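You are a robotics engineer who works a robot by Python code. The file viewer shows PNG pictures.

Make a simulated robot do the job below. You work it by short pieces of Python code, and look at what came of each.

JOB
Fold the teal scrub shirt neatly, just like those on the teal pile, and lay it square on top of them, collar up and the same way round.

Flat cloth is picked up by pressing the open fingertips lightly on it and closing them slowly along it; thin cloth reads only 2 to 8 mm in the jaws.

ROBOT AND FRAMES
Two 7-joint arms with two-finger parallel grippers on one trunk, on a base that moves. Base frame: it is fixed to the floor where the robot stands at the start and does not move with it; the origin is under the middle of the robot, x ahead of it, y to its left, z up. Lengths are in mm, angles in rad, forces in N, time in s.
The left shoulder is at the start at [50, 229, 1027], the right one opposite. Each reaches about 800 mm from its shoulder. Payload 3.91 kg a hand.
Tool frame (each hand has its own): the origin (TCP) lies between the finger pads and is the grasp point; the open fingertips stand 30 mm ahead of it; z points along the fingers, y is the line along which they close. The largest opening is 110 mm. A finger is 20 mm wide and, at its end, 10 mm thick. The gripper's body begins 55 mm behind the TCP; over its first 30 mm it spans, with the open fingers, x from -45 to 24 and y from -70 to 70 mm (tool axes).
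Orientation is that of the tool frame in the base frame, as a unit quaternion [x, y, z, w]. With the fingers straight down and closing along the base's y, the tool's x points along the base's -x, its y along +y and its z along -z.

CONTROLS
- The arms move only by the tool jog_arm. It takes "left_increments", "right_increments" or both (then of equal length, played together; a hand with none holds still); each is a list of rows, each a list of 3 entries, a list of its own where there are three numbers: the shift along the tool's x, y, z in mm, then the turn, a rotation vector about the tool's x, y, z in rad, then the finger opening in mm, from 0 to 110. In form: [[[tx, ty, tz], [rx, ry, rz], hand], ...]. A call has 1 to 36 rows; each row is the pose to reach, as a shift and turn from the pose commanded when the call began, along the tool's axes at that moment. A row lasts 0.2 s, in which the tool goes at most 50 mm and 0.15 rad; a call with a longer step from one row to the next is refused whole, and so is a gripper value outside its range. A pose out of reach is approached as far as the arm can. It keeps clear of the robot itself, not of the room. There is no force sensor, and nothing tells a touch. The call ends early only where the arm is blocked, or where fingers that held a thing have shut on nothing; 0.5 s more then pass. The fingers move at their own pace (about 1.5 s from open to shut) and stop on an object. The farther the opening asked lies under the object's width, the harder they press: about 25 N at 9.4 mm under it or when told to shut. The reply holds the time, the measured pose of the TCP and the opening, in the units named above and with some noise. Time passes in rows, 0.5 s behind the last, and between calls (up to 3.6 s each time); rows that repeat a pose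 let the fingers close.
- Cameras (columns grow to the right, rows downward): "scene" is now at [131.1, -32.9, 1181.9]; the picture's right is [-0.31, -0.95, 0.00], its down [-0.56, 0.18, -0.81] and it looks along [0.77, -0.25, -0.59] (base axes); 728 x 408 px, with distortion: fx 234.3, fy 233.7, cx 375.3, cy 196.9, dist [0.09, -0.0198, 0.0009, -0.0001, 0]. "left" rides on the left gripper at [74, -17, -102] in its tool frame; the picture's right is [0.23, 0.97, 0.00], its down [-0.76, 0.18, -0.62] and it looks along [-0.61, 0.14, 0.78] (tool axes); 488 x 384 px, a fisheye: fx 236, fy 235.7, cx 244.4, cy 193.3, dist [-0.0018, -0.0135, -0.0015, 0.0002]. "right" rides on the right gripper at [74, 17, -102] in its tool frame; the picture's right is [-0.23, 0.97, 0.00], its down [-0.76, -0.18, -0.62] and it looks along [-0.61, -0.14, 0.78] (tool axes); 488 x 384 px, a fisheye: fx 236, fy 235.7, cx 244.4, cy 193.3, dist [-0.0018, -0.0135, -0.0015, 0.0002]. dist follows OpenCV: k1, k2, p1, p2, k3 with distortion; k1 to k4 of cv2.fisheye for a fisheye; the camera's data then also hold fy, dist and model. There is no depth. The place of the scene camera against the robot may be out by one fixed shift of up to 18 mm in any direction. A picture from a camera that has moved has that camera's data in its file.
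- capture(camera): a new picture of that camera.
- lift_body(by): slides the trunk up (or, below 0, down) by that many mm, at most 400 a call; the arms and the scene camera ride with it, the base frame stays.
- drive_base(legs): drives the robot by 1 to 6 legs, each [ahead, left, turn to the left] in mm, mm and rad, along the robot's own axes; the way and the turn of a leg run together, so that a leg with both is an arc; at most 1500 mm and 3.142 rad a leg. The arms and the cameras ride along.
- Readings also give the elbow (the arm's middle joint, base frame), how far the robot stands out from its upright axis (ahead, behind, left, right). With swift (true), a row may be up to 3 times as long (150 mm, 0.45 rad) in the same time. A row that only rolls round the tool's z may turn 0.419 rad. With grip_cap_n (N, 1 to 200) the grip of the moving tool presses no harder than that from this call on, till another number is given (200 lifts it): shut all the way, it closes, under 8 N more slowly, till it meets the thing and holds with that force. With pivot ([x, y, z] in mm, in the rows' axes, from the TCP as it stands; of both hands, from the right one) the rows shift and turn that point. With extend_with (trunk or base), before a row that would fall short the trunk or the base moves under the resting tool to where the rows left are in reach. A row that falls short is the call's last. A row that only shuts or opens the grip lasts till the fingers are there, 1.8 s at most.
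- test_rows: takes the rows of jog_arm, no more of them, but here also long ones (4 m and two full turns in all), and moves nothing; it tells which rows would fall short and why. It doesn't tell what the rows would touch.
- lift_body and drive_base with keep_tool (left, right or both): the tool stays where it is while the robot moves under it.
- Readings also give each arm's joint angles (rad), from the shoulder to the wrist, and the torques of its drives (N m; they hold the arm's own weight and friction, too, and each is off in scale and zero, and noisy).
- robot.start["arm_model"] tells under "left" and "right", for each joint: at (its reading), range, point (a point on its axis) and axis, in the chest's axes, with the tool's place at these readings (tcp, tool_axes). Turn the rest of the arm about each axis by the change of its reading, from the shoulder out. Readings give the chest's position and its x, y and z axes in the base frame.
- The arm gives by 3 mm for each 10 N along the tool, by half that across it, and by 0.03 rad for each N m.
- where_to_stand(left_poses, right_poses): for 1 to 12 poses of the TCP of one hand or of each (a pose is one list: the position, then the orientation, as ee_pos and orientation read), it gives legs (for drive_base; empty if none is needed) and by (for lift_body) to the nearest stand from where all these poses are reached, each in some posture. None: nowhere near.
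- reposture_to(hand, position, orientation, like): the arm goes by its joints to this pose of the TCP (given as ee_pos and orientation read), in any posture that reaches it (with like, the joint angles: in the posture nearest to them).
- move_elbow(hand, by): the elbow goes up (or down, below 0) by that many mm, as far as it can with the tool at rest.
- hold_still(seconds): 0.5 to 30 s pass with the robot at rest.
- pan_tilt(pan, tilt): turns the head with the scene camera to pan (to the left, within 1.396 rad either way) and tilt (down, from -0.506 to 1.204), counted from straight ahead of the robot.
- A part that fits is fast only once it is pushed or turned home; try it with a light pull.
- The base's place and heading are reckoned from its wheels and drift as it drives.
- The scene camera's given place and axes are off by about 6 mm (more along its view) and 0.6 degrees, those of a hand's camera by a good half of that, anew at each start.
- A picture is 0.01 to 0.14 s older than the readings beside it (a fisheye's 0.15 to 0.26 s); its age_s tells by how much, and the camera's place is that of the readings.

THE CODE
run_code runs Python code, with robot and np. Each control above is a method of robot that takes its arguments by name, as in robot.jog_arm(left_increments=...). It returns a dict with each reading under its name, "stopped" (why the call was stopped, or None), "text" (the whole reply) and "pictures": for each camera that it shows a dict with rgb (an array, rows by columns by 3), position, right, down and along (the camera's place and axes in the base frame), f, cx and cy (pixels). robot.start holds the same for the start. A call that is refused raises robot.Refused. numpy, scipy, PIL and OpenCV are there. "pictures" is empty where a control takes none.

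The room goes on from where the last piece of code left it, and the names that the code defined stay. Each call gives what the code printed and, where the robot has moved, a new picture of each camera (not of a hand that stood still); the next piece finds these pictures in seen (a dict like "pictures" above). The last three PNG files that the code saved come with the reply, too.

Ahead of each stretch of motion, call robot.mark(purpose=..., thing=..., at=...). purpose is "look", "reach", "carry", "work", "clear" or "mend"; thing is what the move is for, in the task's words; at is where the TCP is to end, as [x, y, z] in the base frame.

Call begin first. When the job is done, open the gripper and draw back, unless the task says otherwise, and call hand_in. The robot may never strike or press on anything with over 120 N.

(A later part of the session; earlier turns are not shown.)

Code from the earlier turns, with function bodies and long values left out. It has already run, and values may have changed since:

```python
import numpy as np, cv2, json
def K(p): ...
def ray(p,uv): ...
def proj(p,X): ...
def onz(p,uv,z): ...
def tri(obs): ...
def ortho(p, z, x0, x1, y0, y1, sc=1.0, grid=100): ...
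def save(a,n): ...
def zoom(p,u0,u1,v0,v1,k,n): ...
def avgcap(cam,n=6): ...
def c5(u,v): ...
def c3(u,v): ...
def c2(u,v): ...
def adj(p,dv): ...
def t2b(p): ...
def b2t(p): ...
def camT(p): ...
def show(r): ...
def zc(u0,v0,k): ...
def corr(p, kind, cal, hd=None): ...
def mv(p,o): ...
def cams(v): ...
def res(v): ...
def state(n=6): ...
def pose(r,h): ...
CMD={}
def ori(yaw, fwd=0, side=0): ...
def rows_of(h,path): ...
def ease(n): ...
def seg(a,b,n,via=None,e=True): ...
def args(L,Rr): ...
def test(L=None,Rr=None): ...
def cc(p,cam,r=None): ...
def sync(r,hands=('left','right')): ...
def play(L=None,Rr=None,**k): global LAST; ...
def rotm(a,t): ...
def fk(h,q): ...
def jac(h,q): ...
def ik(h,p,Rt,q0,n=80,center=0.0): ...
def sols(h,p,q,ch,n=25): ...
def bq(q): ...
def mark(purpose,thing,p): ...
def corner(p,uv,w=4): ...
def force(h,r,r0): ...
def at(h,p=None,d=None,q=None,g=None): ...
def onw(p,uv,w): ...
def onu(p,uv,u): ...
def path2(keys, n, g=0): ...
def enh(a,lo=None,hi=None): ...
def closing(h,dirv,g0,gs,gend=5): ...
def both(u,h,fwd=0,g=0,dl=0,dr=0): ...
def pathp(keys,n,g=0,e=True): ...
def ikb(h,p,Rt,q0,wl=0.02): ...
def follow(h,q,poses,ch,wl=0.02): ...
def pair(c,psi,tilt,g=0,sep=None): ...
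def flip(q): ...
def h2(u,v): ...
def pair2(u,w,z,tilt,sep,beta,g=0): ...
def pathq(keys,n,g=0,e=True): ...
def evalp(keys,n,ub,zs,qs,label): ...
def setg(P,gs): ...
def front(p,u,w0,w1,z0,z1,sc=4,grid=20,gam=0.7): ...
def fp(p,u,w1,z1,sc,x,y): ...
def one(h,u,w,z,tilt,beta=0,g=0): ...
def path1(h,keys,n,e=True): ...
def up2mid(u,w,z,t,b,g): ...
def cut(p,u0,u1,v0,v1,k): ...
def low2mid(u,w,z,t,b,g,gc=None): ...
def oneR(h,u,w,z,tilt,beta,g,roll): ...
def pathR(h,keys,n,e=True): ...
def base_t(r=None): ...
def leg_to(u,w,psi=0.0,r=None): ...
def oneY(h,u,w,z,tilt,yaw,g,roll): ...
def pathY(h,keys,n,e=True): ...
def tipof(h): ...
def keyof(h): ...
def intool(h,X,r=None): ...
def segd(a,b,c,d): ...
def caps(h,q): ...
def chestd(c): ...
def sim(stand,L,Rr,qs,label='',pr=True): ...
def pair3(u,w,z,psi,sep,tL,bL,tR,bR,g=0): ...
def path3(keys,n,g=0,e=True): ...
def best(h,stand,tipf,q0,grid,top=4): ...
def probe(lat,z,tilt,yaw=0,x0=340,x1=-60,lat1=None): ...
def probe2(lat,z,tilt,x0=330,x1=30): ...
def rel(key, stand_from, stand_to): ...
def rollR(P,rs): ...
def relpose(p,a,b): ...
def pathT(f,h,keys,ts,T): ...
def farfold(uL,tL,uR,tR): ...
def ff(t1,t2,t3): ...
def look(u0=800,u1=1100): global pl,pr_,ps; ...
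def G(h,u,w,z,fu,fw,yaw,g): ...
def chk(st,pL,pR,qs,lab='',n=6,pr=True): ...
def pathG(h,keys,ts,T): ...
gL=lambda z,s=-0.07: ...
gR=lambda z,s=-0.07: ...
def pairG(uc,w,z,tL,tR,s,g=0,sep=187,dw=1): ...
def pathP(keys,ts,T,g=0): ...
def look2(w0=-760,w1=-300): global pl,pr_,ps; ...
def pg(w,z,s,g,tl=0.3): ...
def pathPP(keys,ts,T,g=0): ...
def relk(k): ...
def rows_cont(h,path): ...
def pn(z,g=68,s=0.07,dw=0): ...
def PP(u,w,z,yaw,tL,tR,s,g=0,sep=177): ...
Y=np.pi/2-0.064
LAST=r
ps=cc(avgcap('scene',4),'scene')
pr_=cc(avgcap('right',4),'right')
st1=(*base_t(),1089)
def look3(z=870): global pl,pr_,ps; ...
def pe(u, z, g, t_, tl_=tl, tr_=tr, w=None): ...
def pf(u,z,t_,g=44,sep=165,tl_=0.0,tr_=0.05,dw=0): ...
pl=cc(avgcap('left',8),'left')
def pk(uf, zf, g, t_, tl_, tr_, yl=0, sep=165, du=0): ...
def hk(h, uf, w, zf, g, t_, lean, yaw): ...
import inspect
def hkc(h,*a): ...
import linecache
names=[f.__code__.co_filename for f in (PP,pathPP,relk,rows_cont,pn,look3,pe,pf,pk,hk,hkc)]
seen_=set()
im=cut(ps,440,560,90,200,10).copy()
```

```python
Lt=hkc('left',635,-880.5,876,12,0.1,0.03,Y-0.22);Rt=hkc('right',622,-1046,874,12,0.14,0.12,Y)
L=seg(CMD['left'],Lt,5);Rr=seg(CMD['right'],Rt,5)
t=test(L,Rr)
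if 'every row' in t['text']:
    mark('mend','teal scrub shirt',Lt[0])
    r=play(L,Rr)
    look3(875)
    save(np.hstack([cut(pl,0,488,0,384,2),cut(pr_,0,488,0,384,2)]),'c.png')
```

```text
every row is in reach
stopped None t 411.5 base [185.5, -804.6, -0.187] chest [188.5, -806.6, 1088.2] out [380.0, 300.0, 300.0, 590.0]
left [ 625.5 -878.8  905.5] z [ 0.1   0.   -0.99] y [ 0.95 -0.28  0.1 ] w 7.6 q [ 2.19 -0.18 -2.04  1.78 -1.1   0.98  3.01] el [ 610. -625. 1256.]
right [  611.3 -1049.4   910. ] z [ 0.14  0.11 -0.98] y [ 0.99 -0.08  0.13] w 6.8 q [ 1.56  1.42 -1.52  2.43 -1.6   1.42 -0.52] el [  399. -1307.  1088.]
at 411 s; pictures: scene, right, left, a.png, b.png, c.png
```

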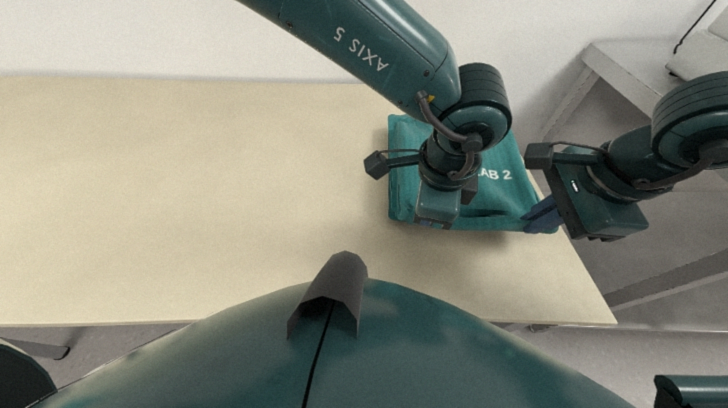

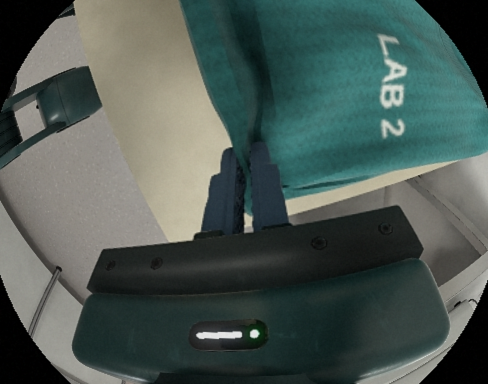

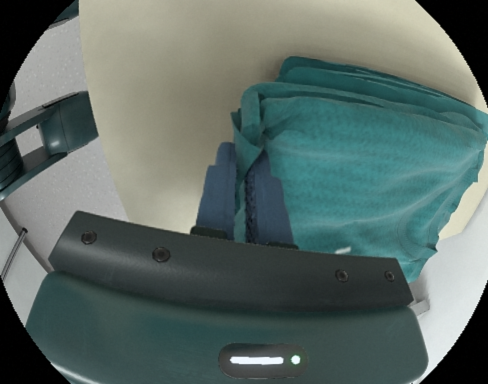

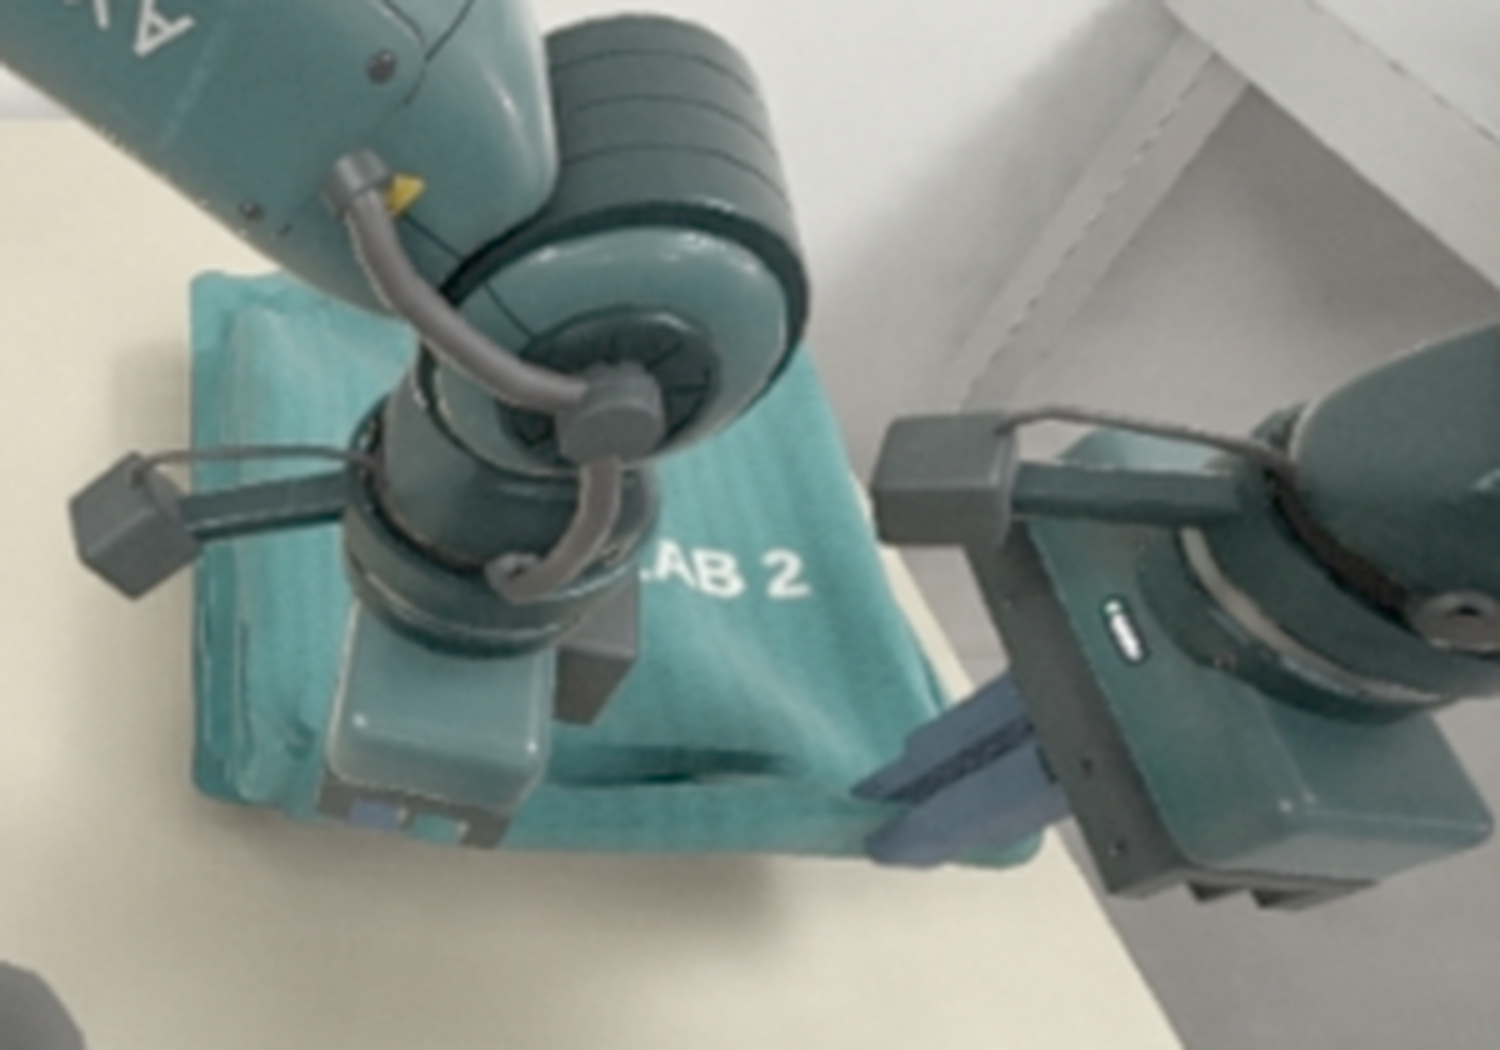

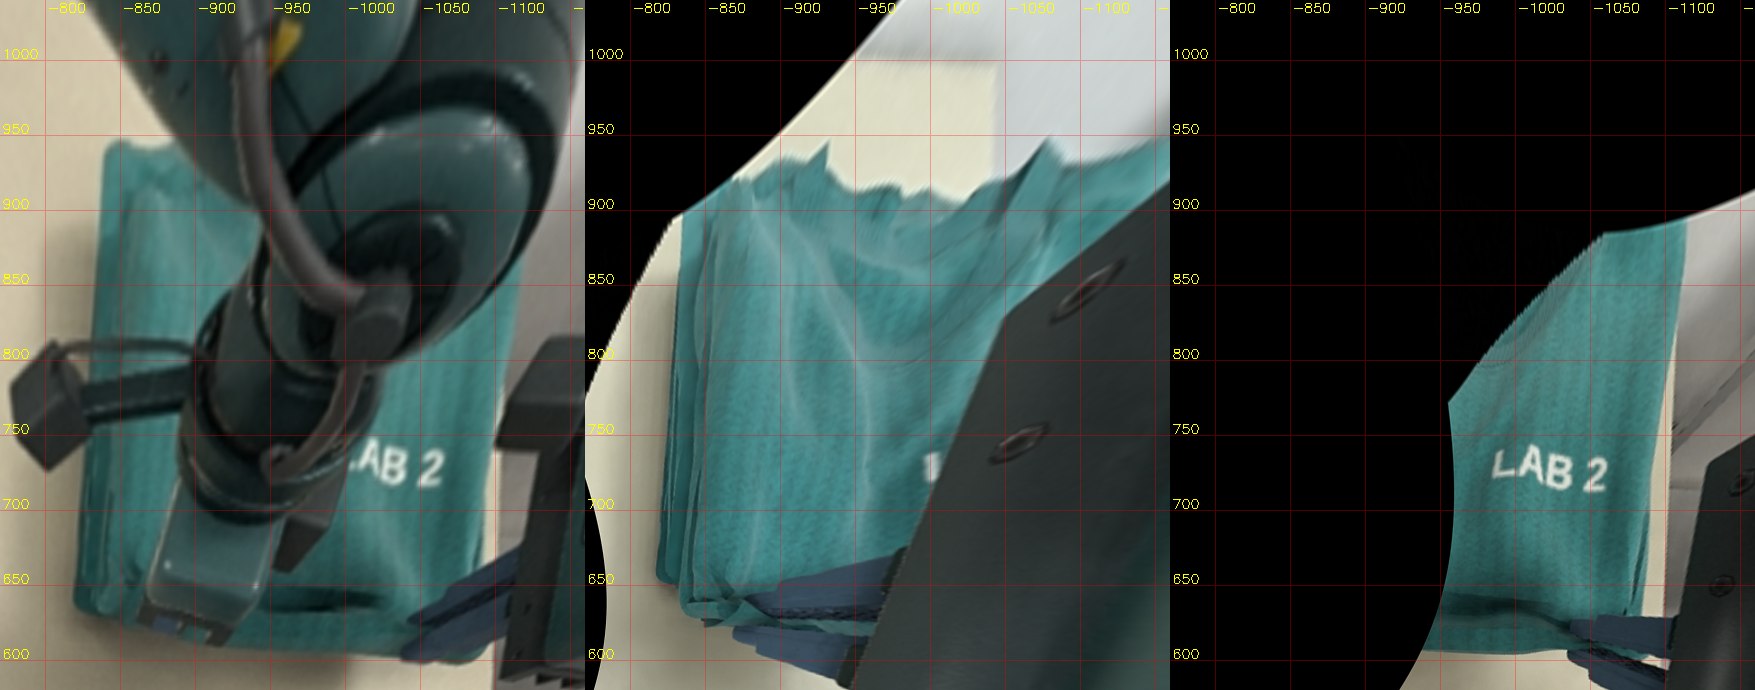

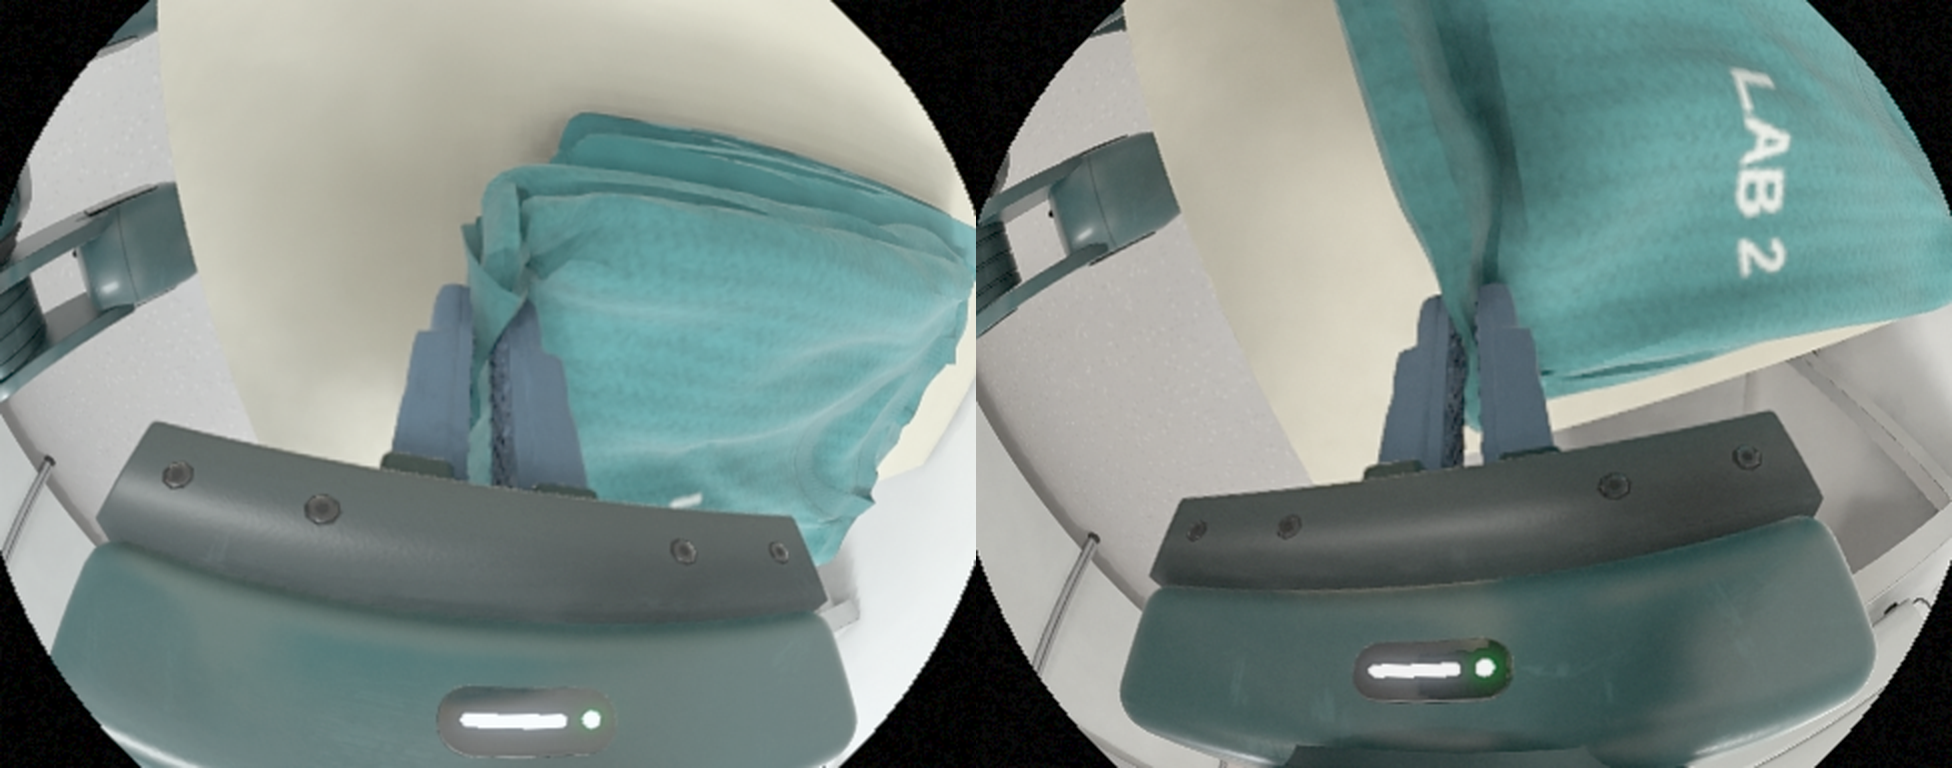

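```python
mark('clear','teal scrub shirt',[610,-880,960])
gs=[12,20,30,40,50]
L=[hk('left',635,-880.5,876,g,0.1,0.03,Y-0.22) for g in gs]
Rr=[hk('right',622,-1046,874,g,0.14,0.12,Y) for g in gs]
L+=[hk('left',635,-880.5,876,54,0.1,0.03,Y-0.22),hk('left',636,-880.5,890,54,0.1,0.03,Y-0.26),hk('left',638,-879,915,54,0.1,0.03,Y-0.36),hk('left',648,-872,945,54,0.1,0.05,Y-0.5)]
Rr+=[hk('right',622,-1046,874,54,0.14,0.12,Y),hk('right',623,-1046,888,54,0.14,0.12,Y-0.04),hk('right',626,-1048,915,54,0.14,0.12,Y-0.14),hk('right',638,-1058,945,54,0.14,0.14,Y-0.28)]
t=test(L,Rr)
print(st1)
if 'every row' in t['text']:
    r=play(L,Rr)
    look3(875)
    save(np.hstack([cut(pl,0,488,0,384,2),cut(pr_,0,488,0,384,2)]),'c.png')
```

```text
every row is in reach
(np.float64(299.86755734609284), np.float64(-769.0418051388933), -0.04200000000000001, 1089)
stopped None t 414.1 base [185.5, -804.6, -0.187] chest [188.3, -806.7, 1089.3] out [380.0, 300.0, 300.0, 590.0]
left [ 621.4 -856.6  972.5] z [ 0.11 -0.01 -0.99] y [ 0.84 -0.54  0.1 ] w 54.4 q [ 2.34 -0.05 -1.97  1.85 -0.96  1.05  2.64] el [ 588. -587. 1298.]
right [  606.8 -1051.9   978.2] z [ 0.17  0.09 -0.98] y [ 0.93 -0.35  0.13] w 54.0 q [ 1.69  1.4  -1.37  2.43 -1.41  1.6  -0.22] el [  402. -1306.  1102.]
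at 414 s; pictures: scene, right, left, a.png, b.png, c.png
```

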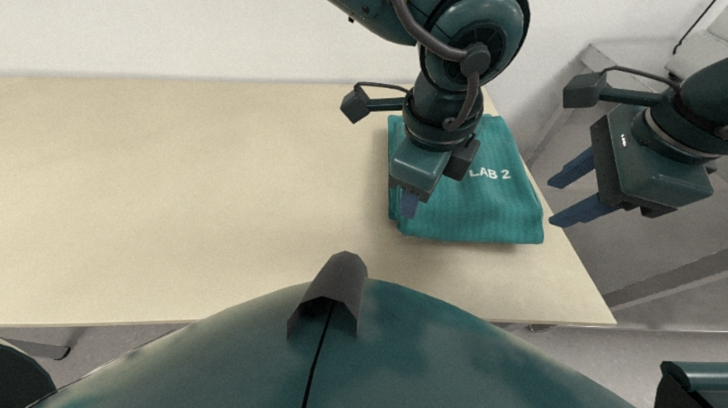

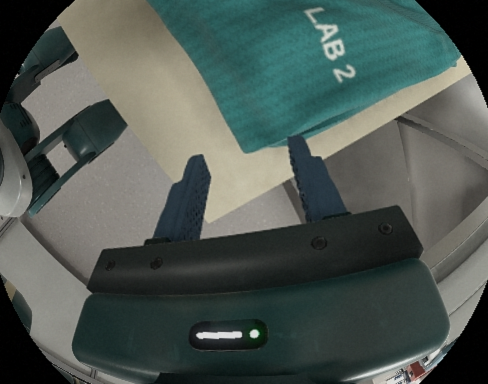

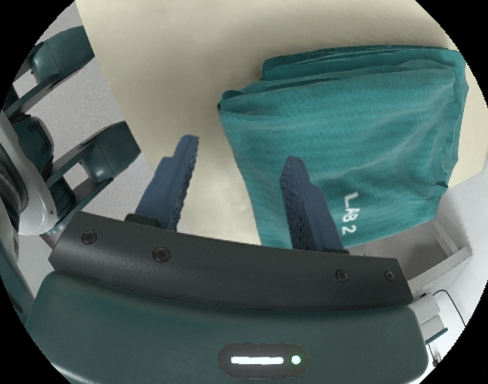

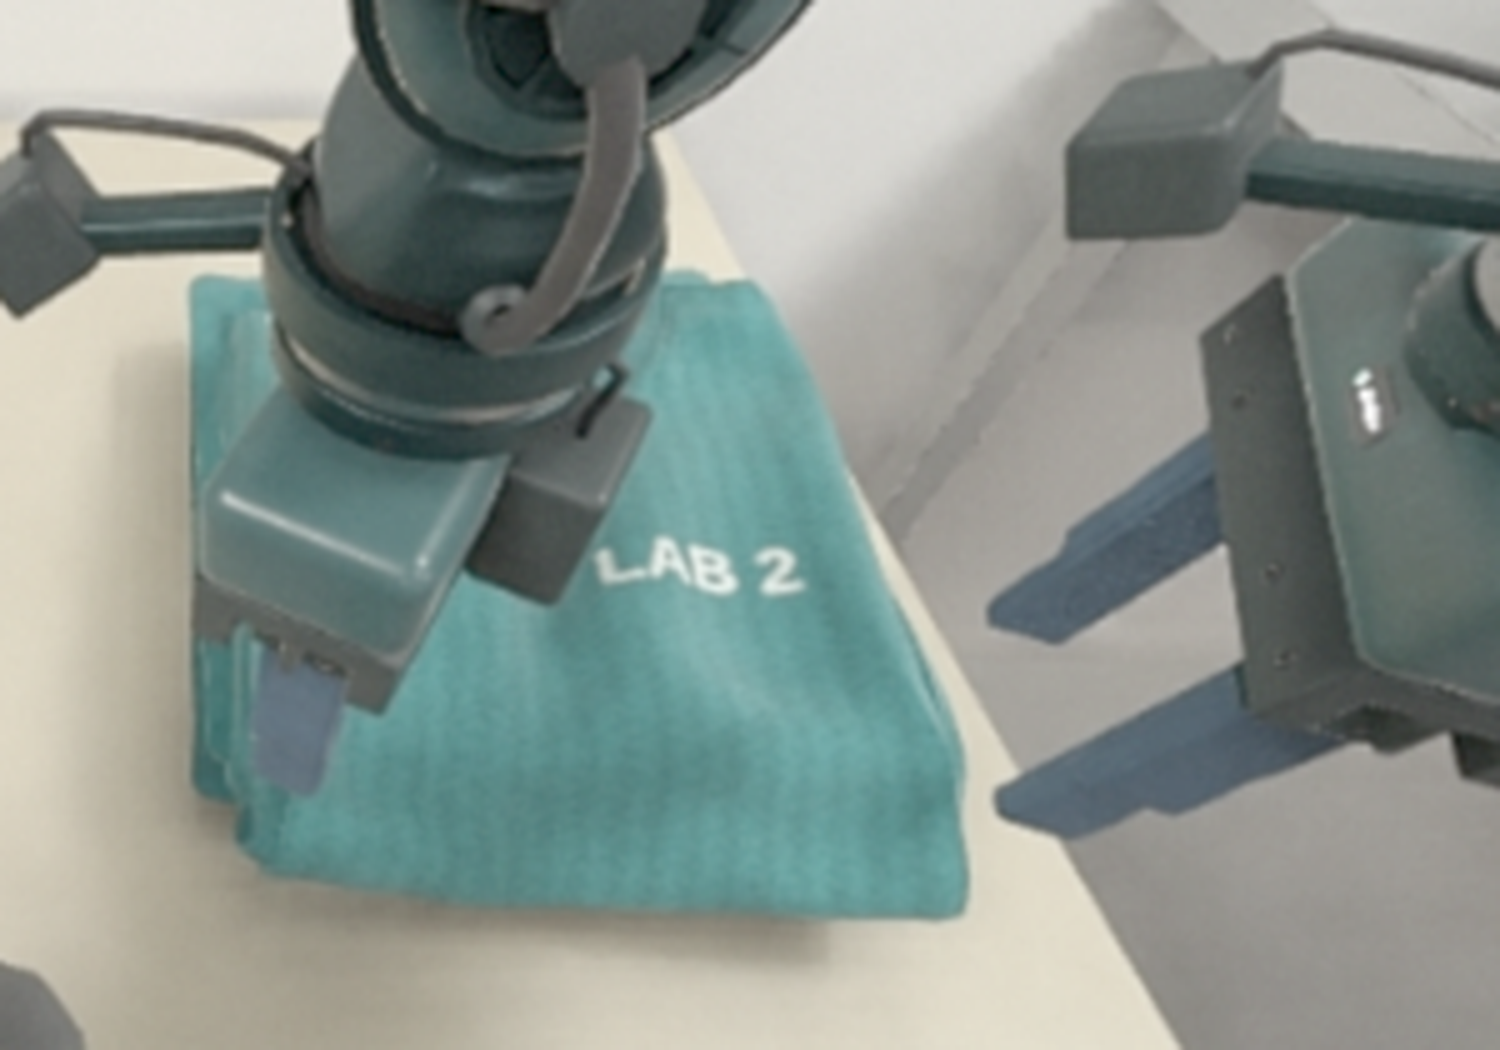

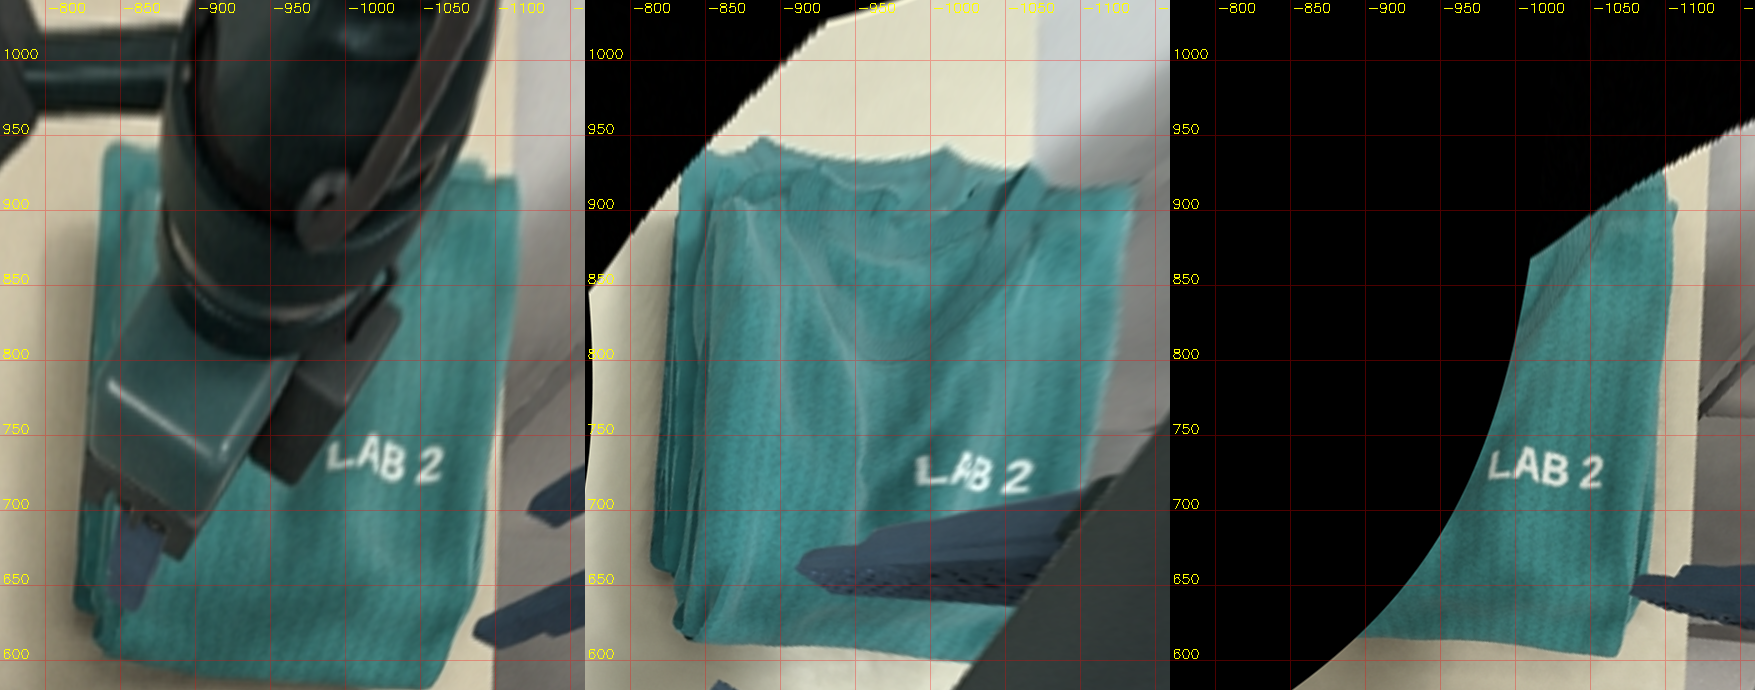

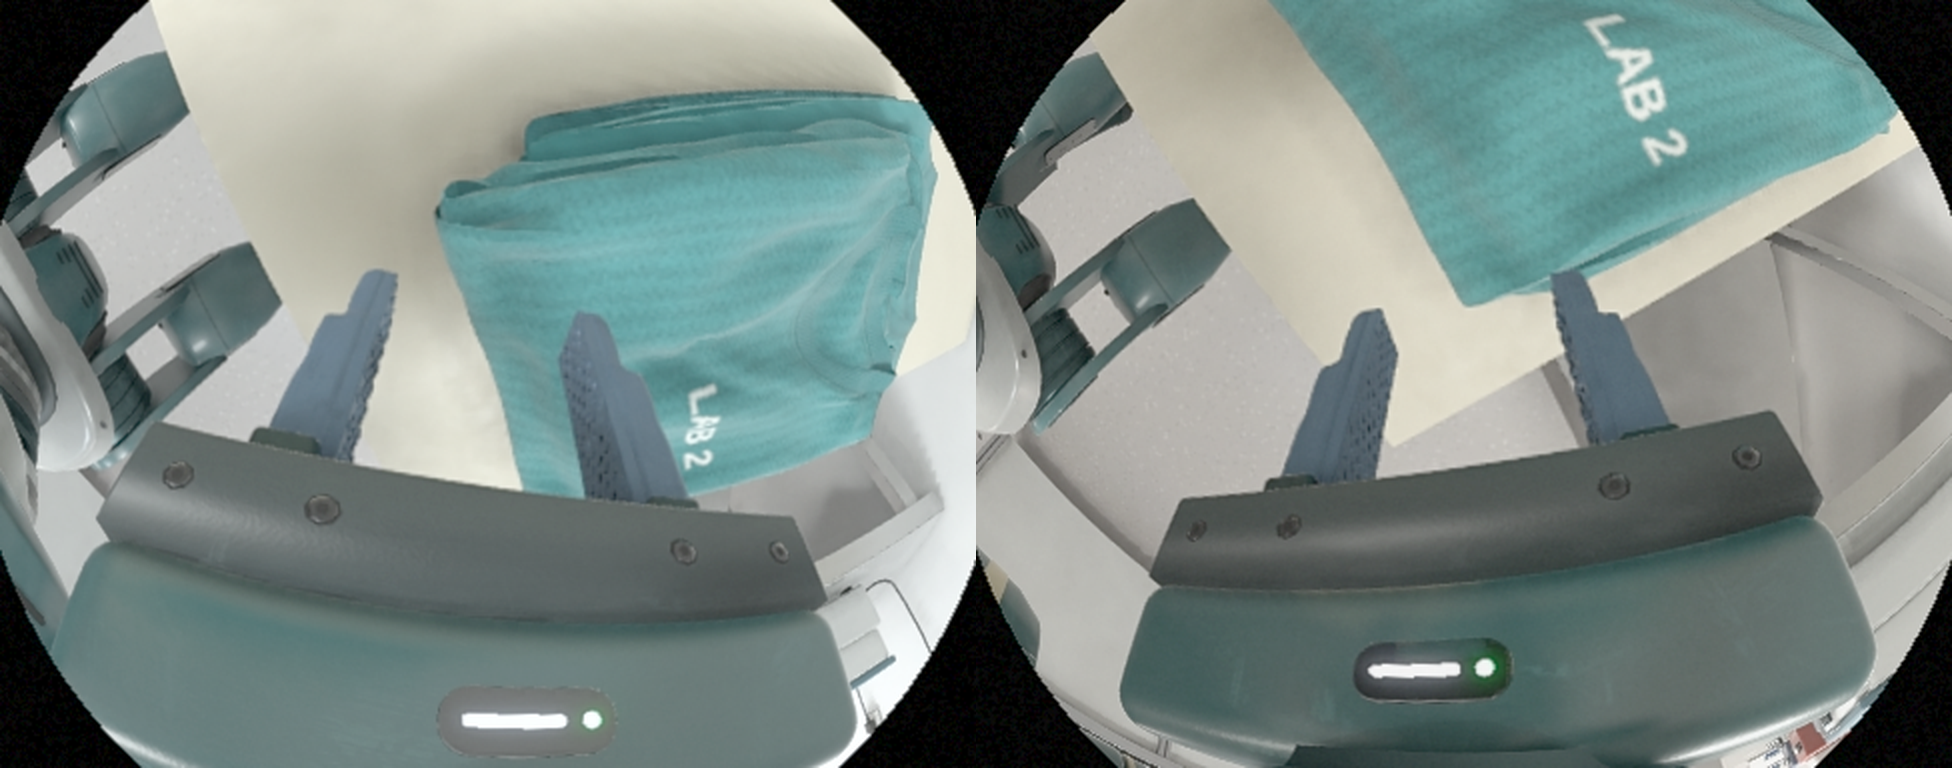

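```python
def sk(h,u,w,z,fu,fw,yaw,g): return G(h,u,w,z,fu,fw,yaw,g)
aL=G('left',905,-838,925,0.28,-0.17,-0.05,56);aR=G('right',900,-1128,912,0.03,0.3,-0.05,56)
L=seg(CMD['left'],aL,13,via=[[760,-835,985]]);Rr=seg(CMD['right'],aR,13,via=[[760,-1110,985]])
qs={h:LAST[h+'_joint angles'] for h in('left','right')}
ex=[(G('left',900,-858,862,0.28,-0.17,-0.05,56),G('right',880,-1082,862,0.1,0.17,-0.05,56)),(G('left',960,-878,880,0.36,-0.2,-0.05,10),G('right',950,-1070,880,0.2,0.17,-0.05,10))]
o=sim(st1,L+[e[0] for e in ex],Rr+[e[1] for e in ex],qs);t=test(L+[e[0] for e in ex],Rr+[e[1] for e in ex])
```

```text
err 0 mg (np.float64(0.16), 'r', 4, 0) q4min 0.51 arms 59 chest 75 zmin 913 [1.6, -0.2, -1.7, 0.5, -1.6, 1.1, 0.7] [1.7, 0.5, -1.8, 0.8, -1.3, 1.3, 0.2]
every row is in reach
at 414 s; pictures: scene
```

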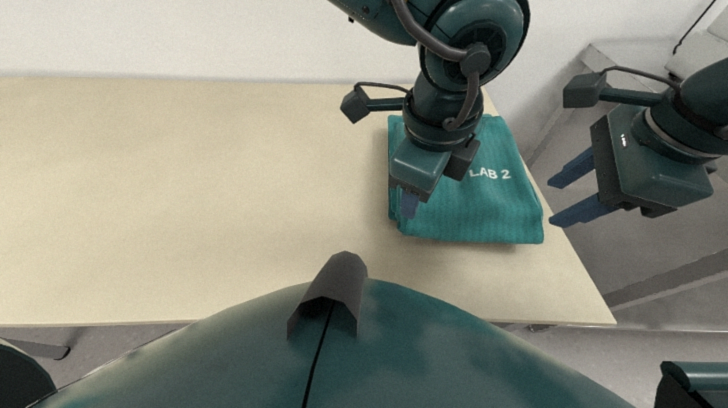

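```python
aR=G('right',900,-1136,914,0.03,0.3,-0.05,56)
Rr=seg(CMD['right'],aR,13,via=[[760,-1115,985]])
t=test(L,Rr)
if 'every row' in t['text']:
    mark('mend','teal scrub shirt',aL[0])
    r=play(L,Rr)
    look3(875)
    save(np.hstack([cut(pl,0,488,0,384,2),cut(pr_,0,488,0,384,2)]),'c.png')
```

```text
every row is in reach
stopped None t 417.2 base [185.5, -804.6, -0.187] chest [188.1, -806.7, 1090.6] out [710.0, 300.0, 300.0, 460.0]
left [ 896.7 -832.9  953.3] z [ 0.26 -0.18 -0.95] y [-0.1  -0.98  0.16] w 54.4 q [ 1.86  0.03 -1.96  1.03 -1.23  1.11  0.91] el [ 661. -565. 1173.]
right [  898.2 -1145.6   949.8] z [ 0.04  0.29 -0.96] y [-0.04 -0.96 -0.29] w 57.0 q [ 1.62  0.67 -1.5   0.74 -1.32  1.61  0.09] el [  592. -1189.  1104.]
at 417 s; pictures: scene, right, left, a.png, b.png, c.png
```

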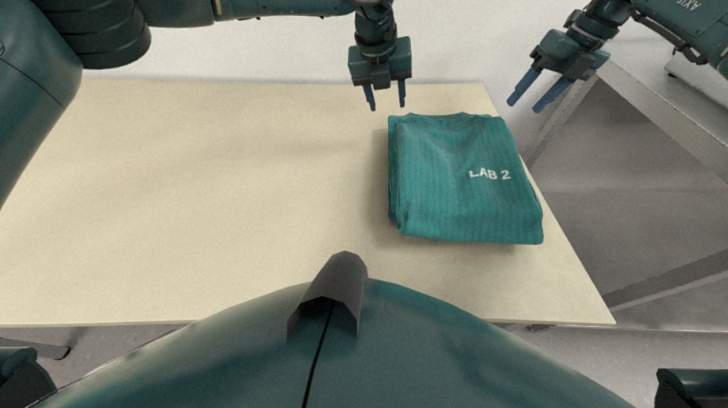

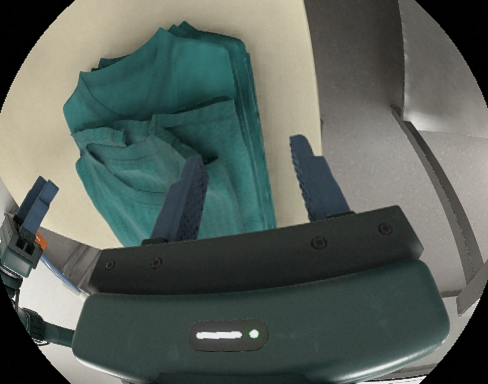

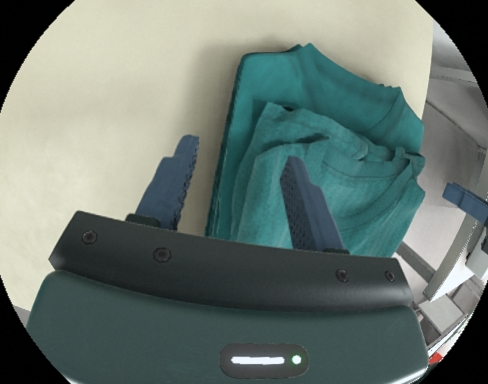

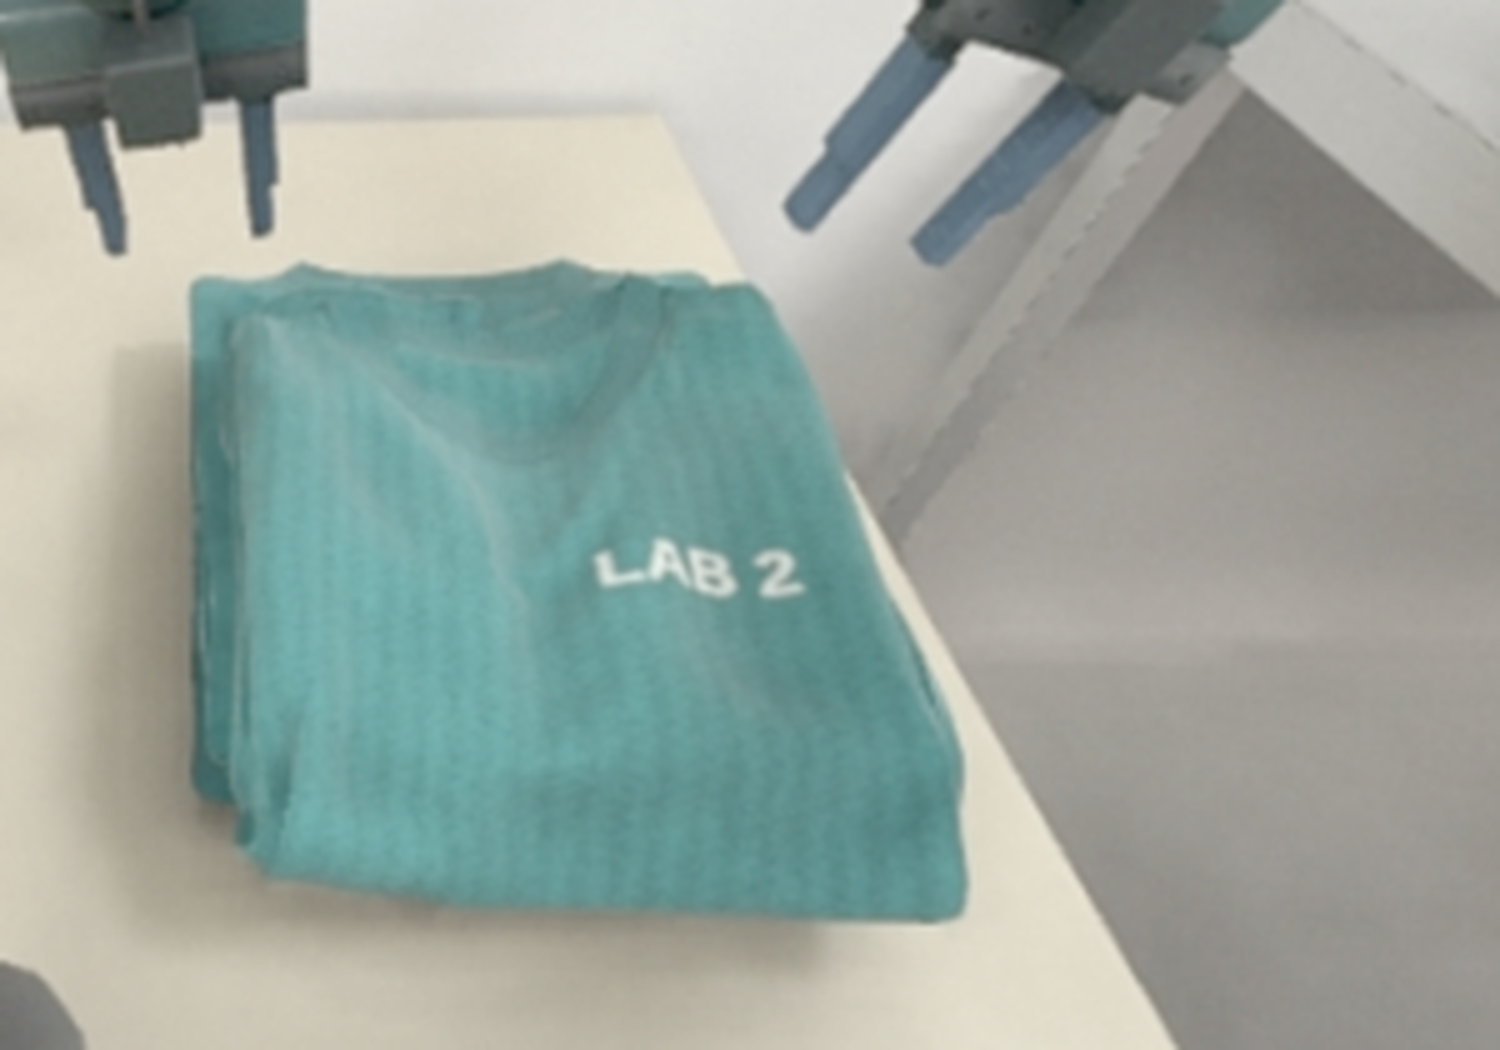

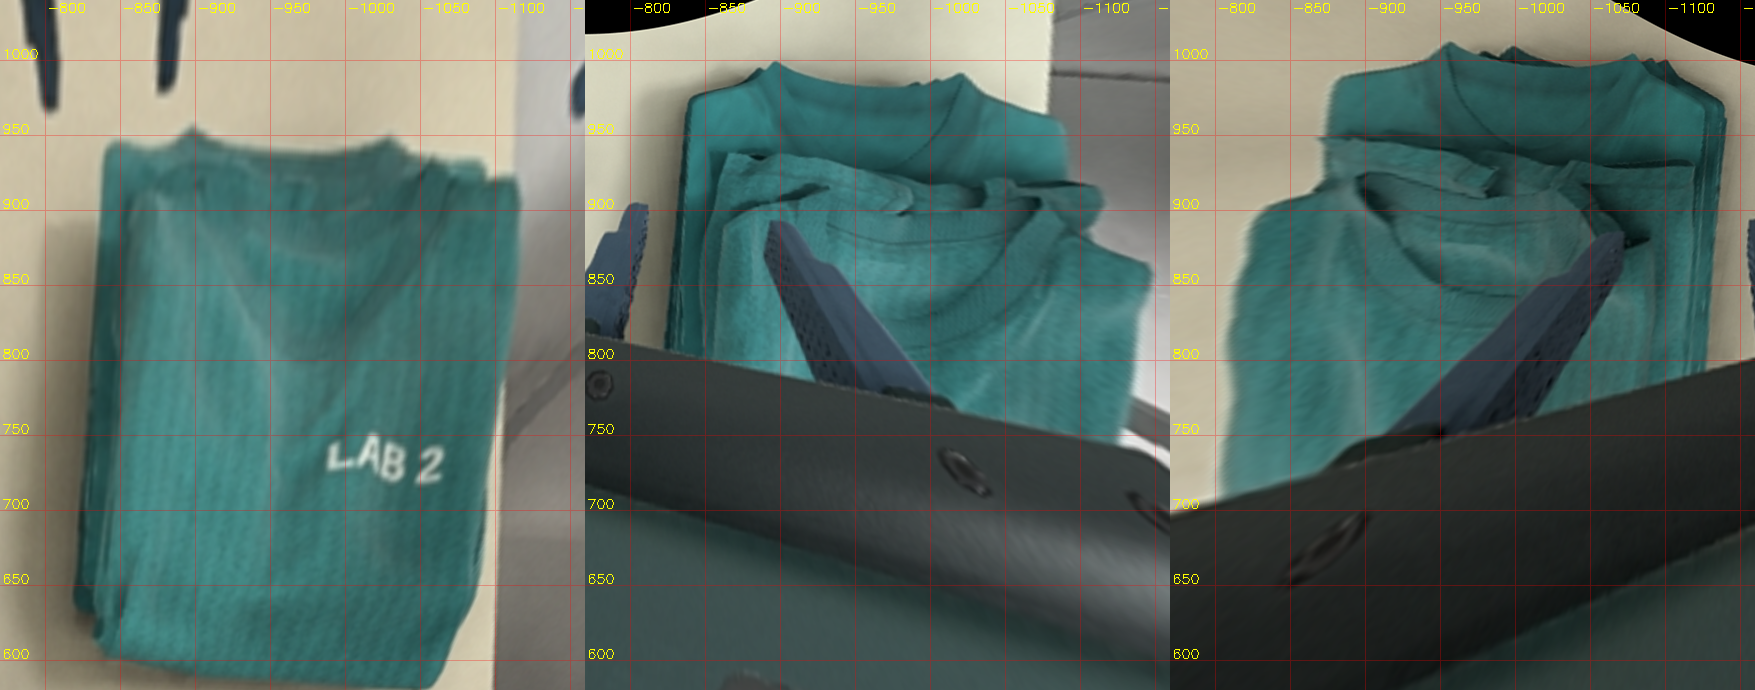

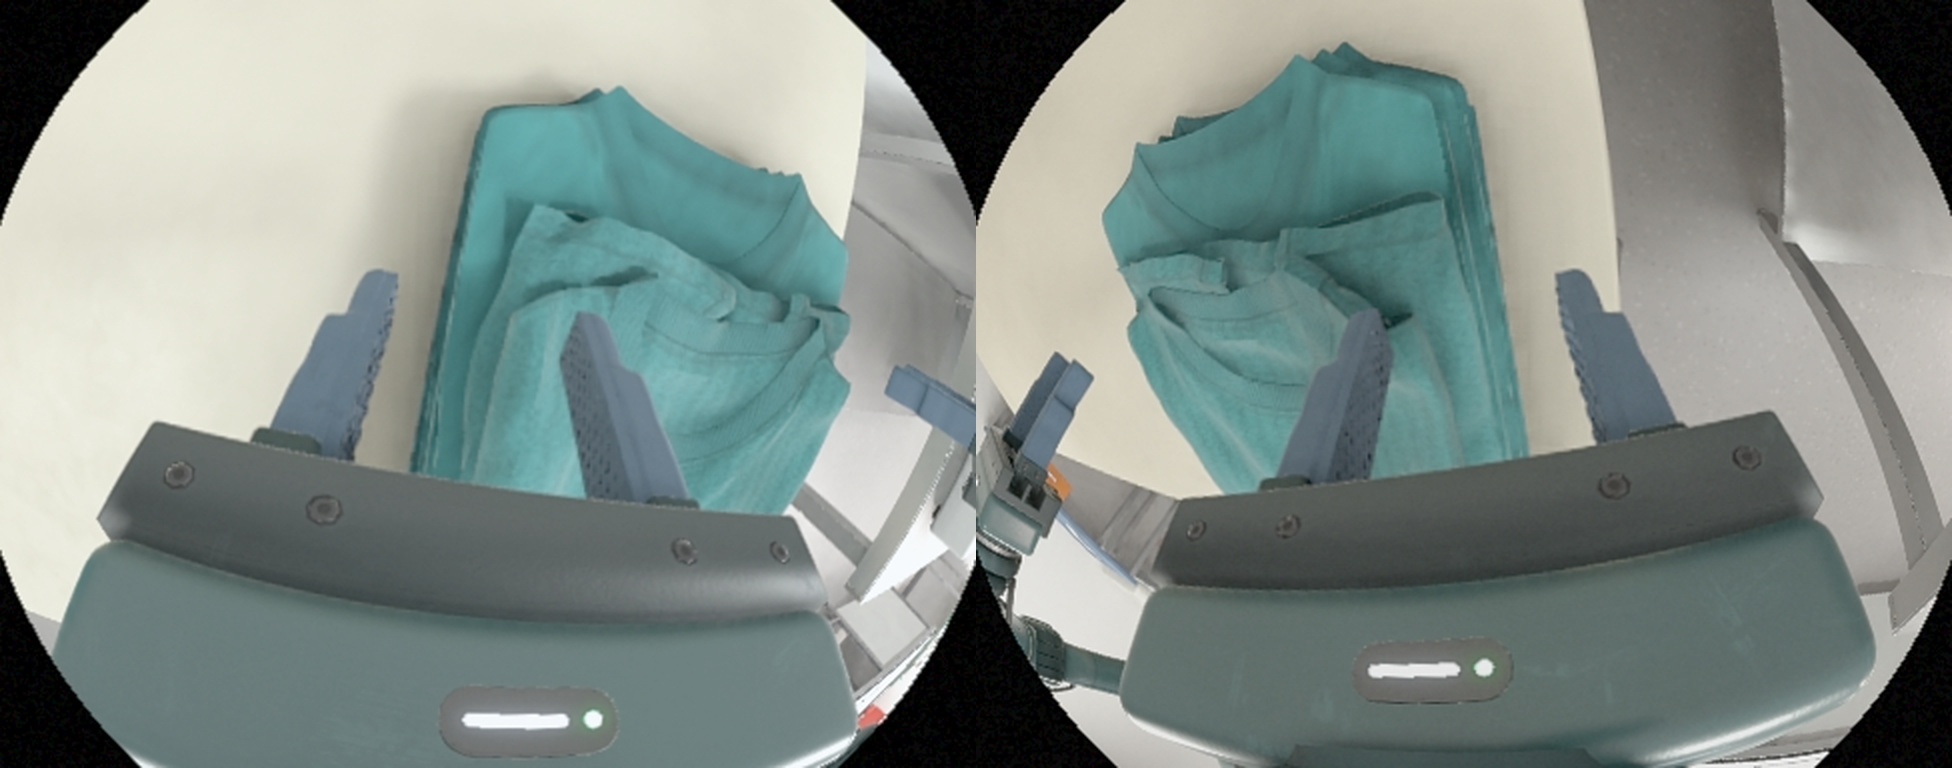

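```python
psH,plH,prH=ps,pl,pr_
def cutg(p,u0,u1,v0,v1,k,st=10):
    im=cut(p,u0,u1,v0,v1,k).copy()
    for x in range(int(np.ceil(u0/st))*st,u1,st):
        c=int((x-u0+.5)*k);cv2.line(im,(c,0),(c,8),(255,0,0),1)
        if x%(2*st)==0: cv2.putText(im,str(x),(c-12,22),0,0.45,(255,0,0),1)
    for y in range(int(np.ceil(v0/st))*st,v1,st):
        c=int((y-v0+.5)*k);cv2.line(im,(0,c),(8,c),(255,0,0),1)
        if y%(2*st)==0: cv2.putText(im,str(y),(10,c+4),0,0.45,(255,0,0),1)
    return im
save(cutg(pl,200,440,30,250,6),'a.png');save(cutg(pr_,50,290,15,235,6),'b.png')
print(pl['position'],pr_['position'])
```

```text
[ 939.609 -800.122 1065.9  ] [  966.556 -1193.474  1044.098]
at 417 s; pictures: a.png, b.png
```

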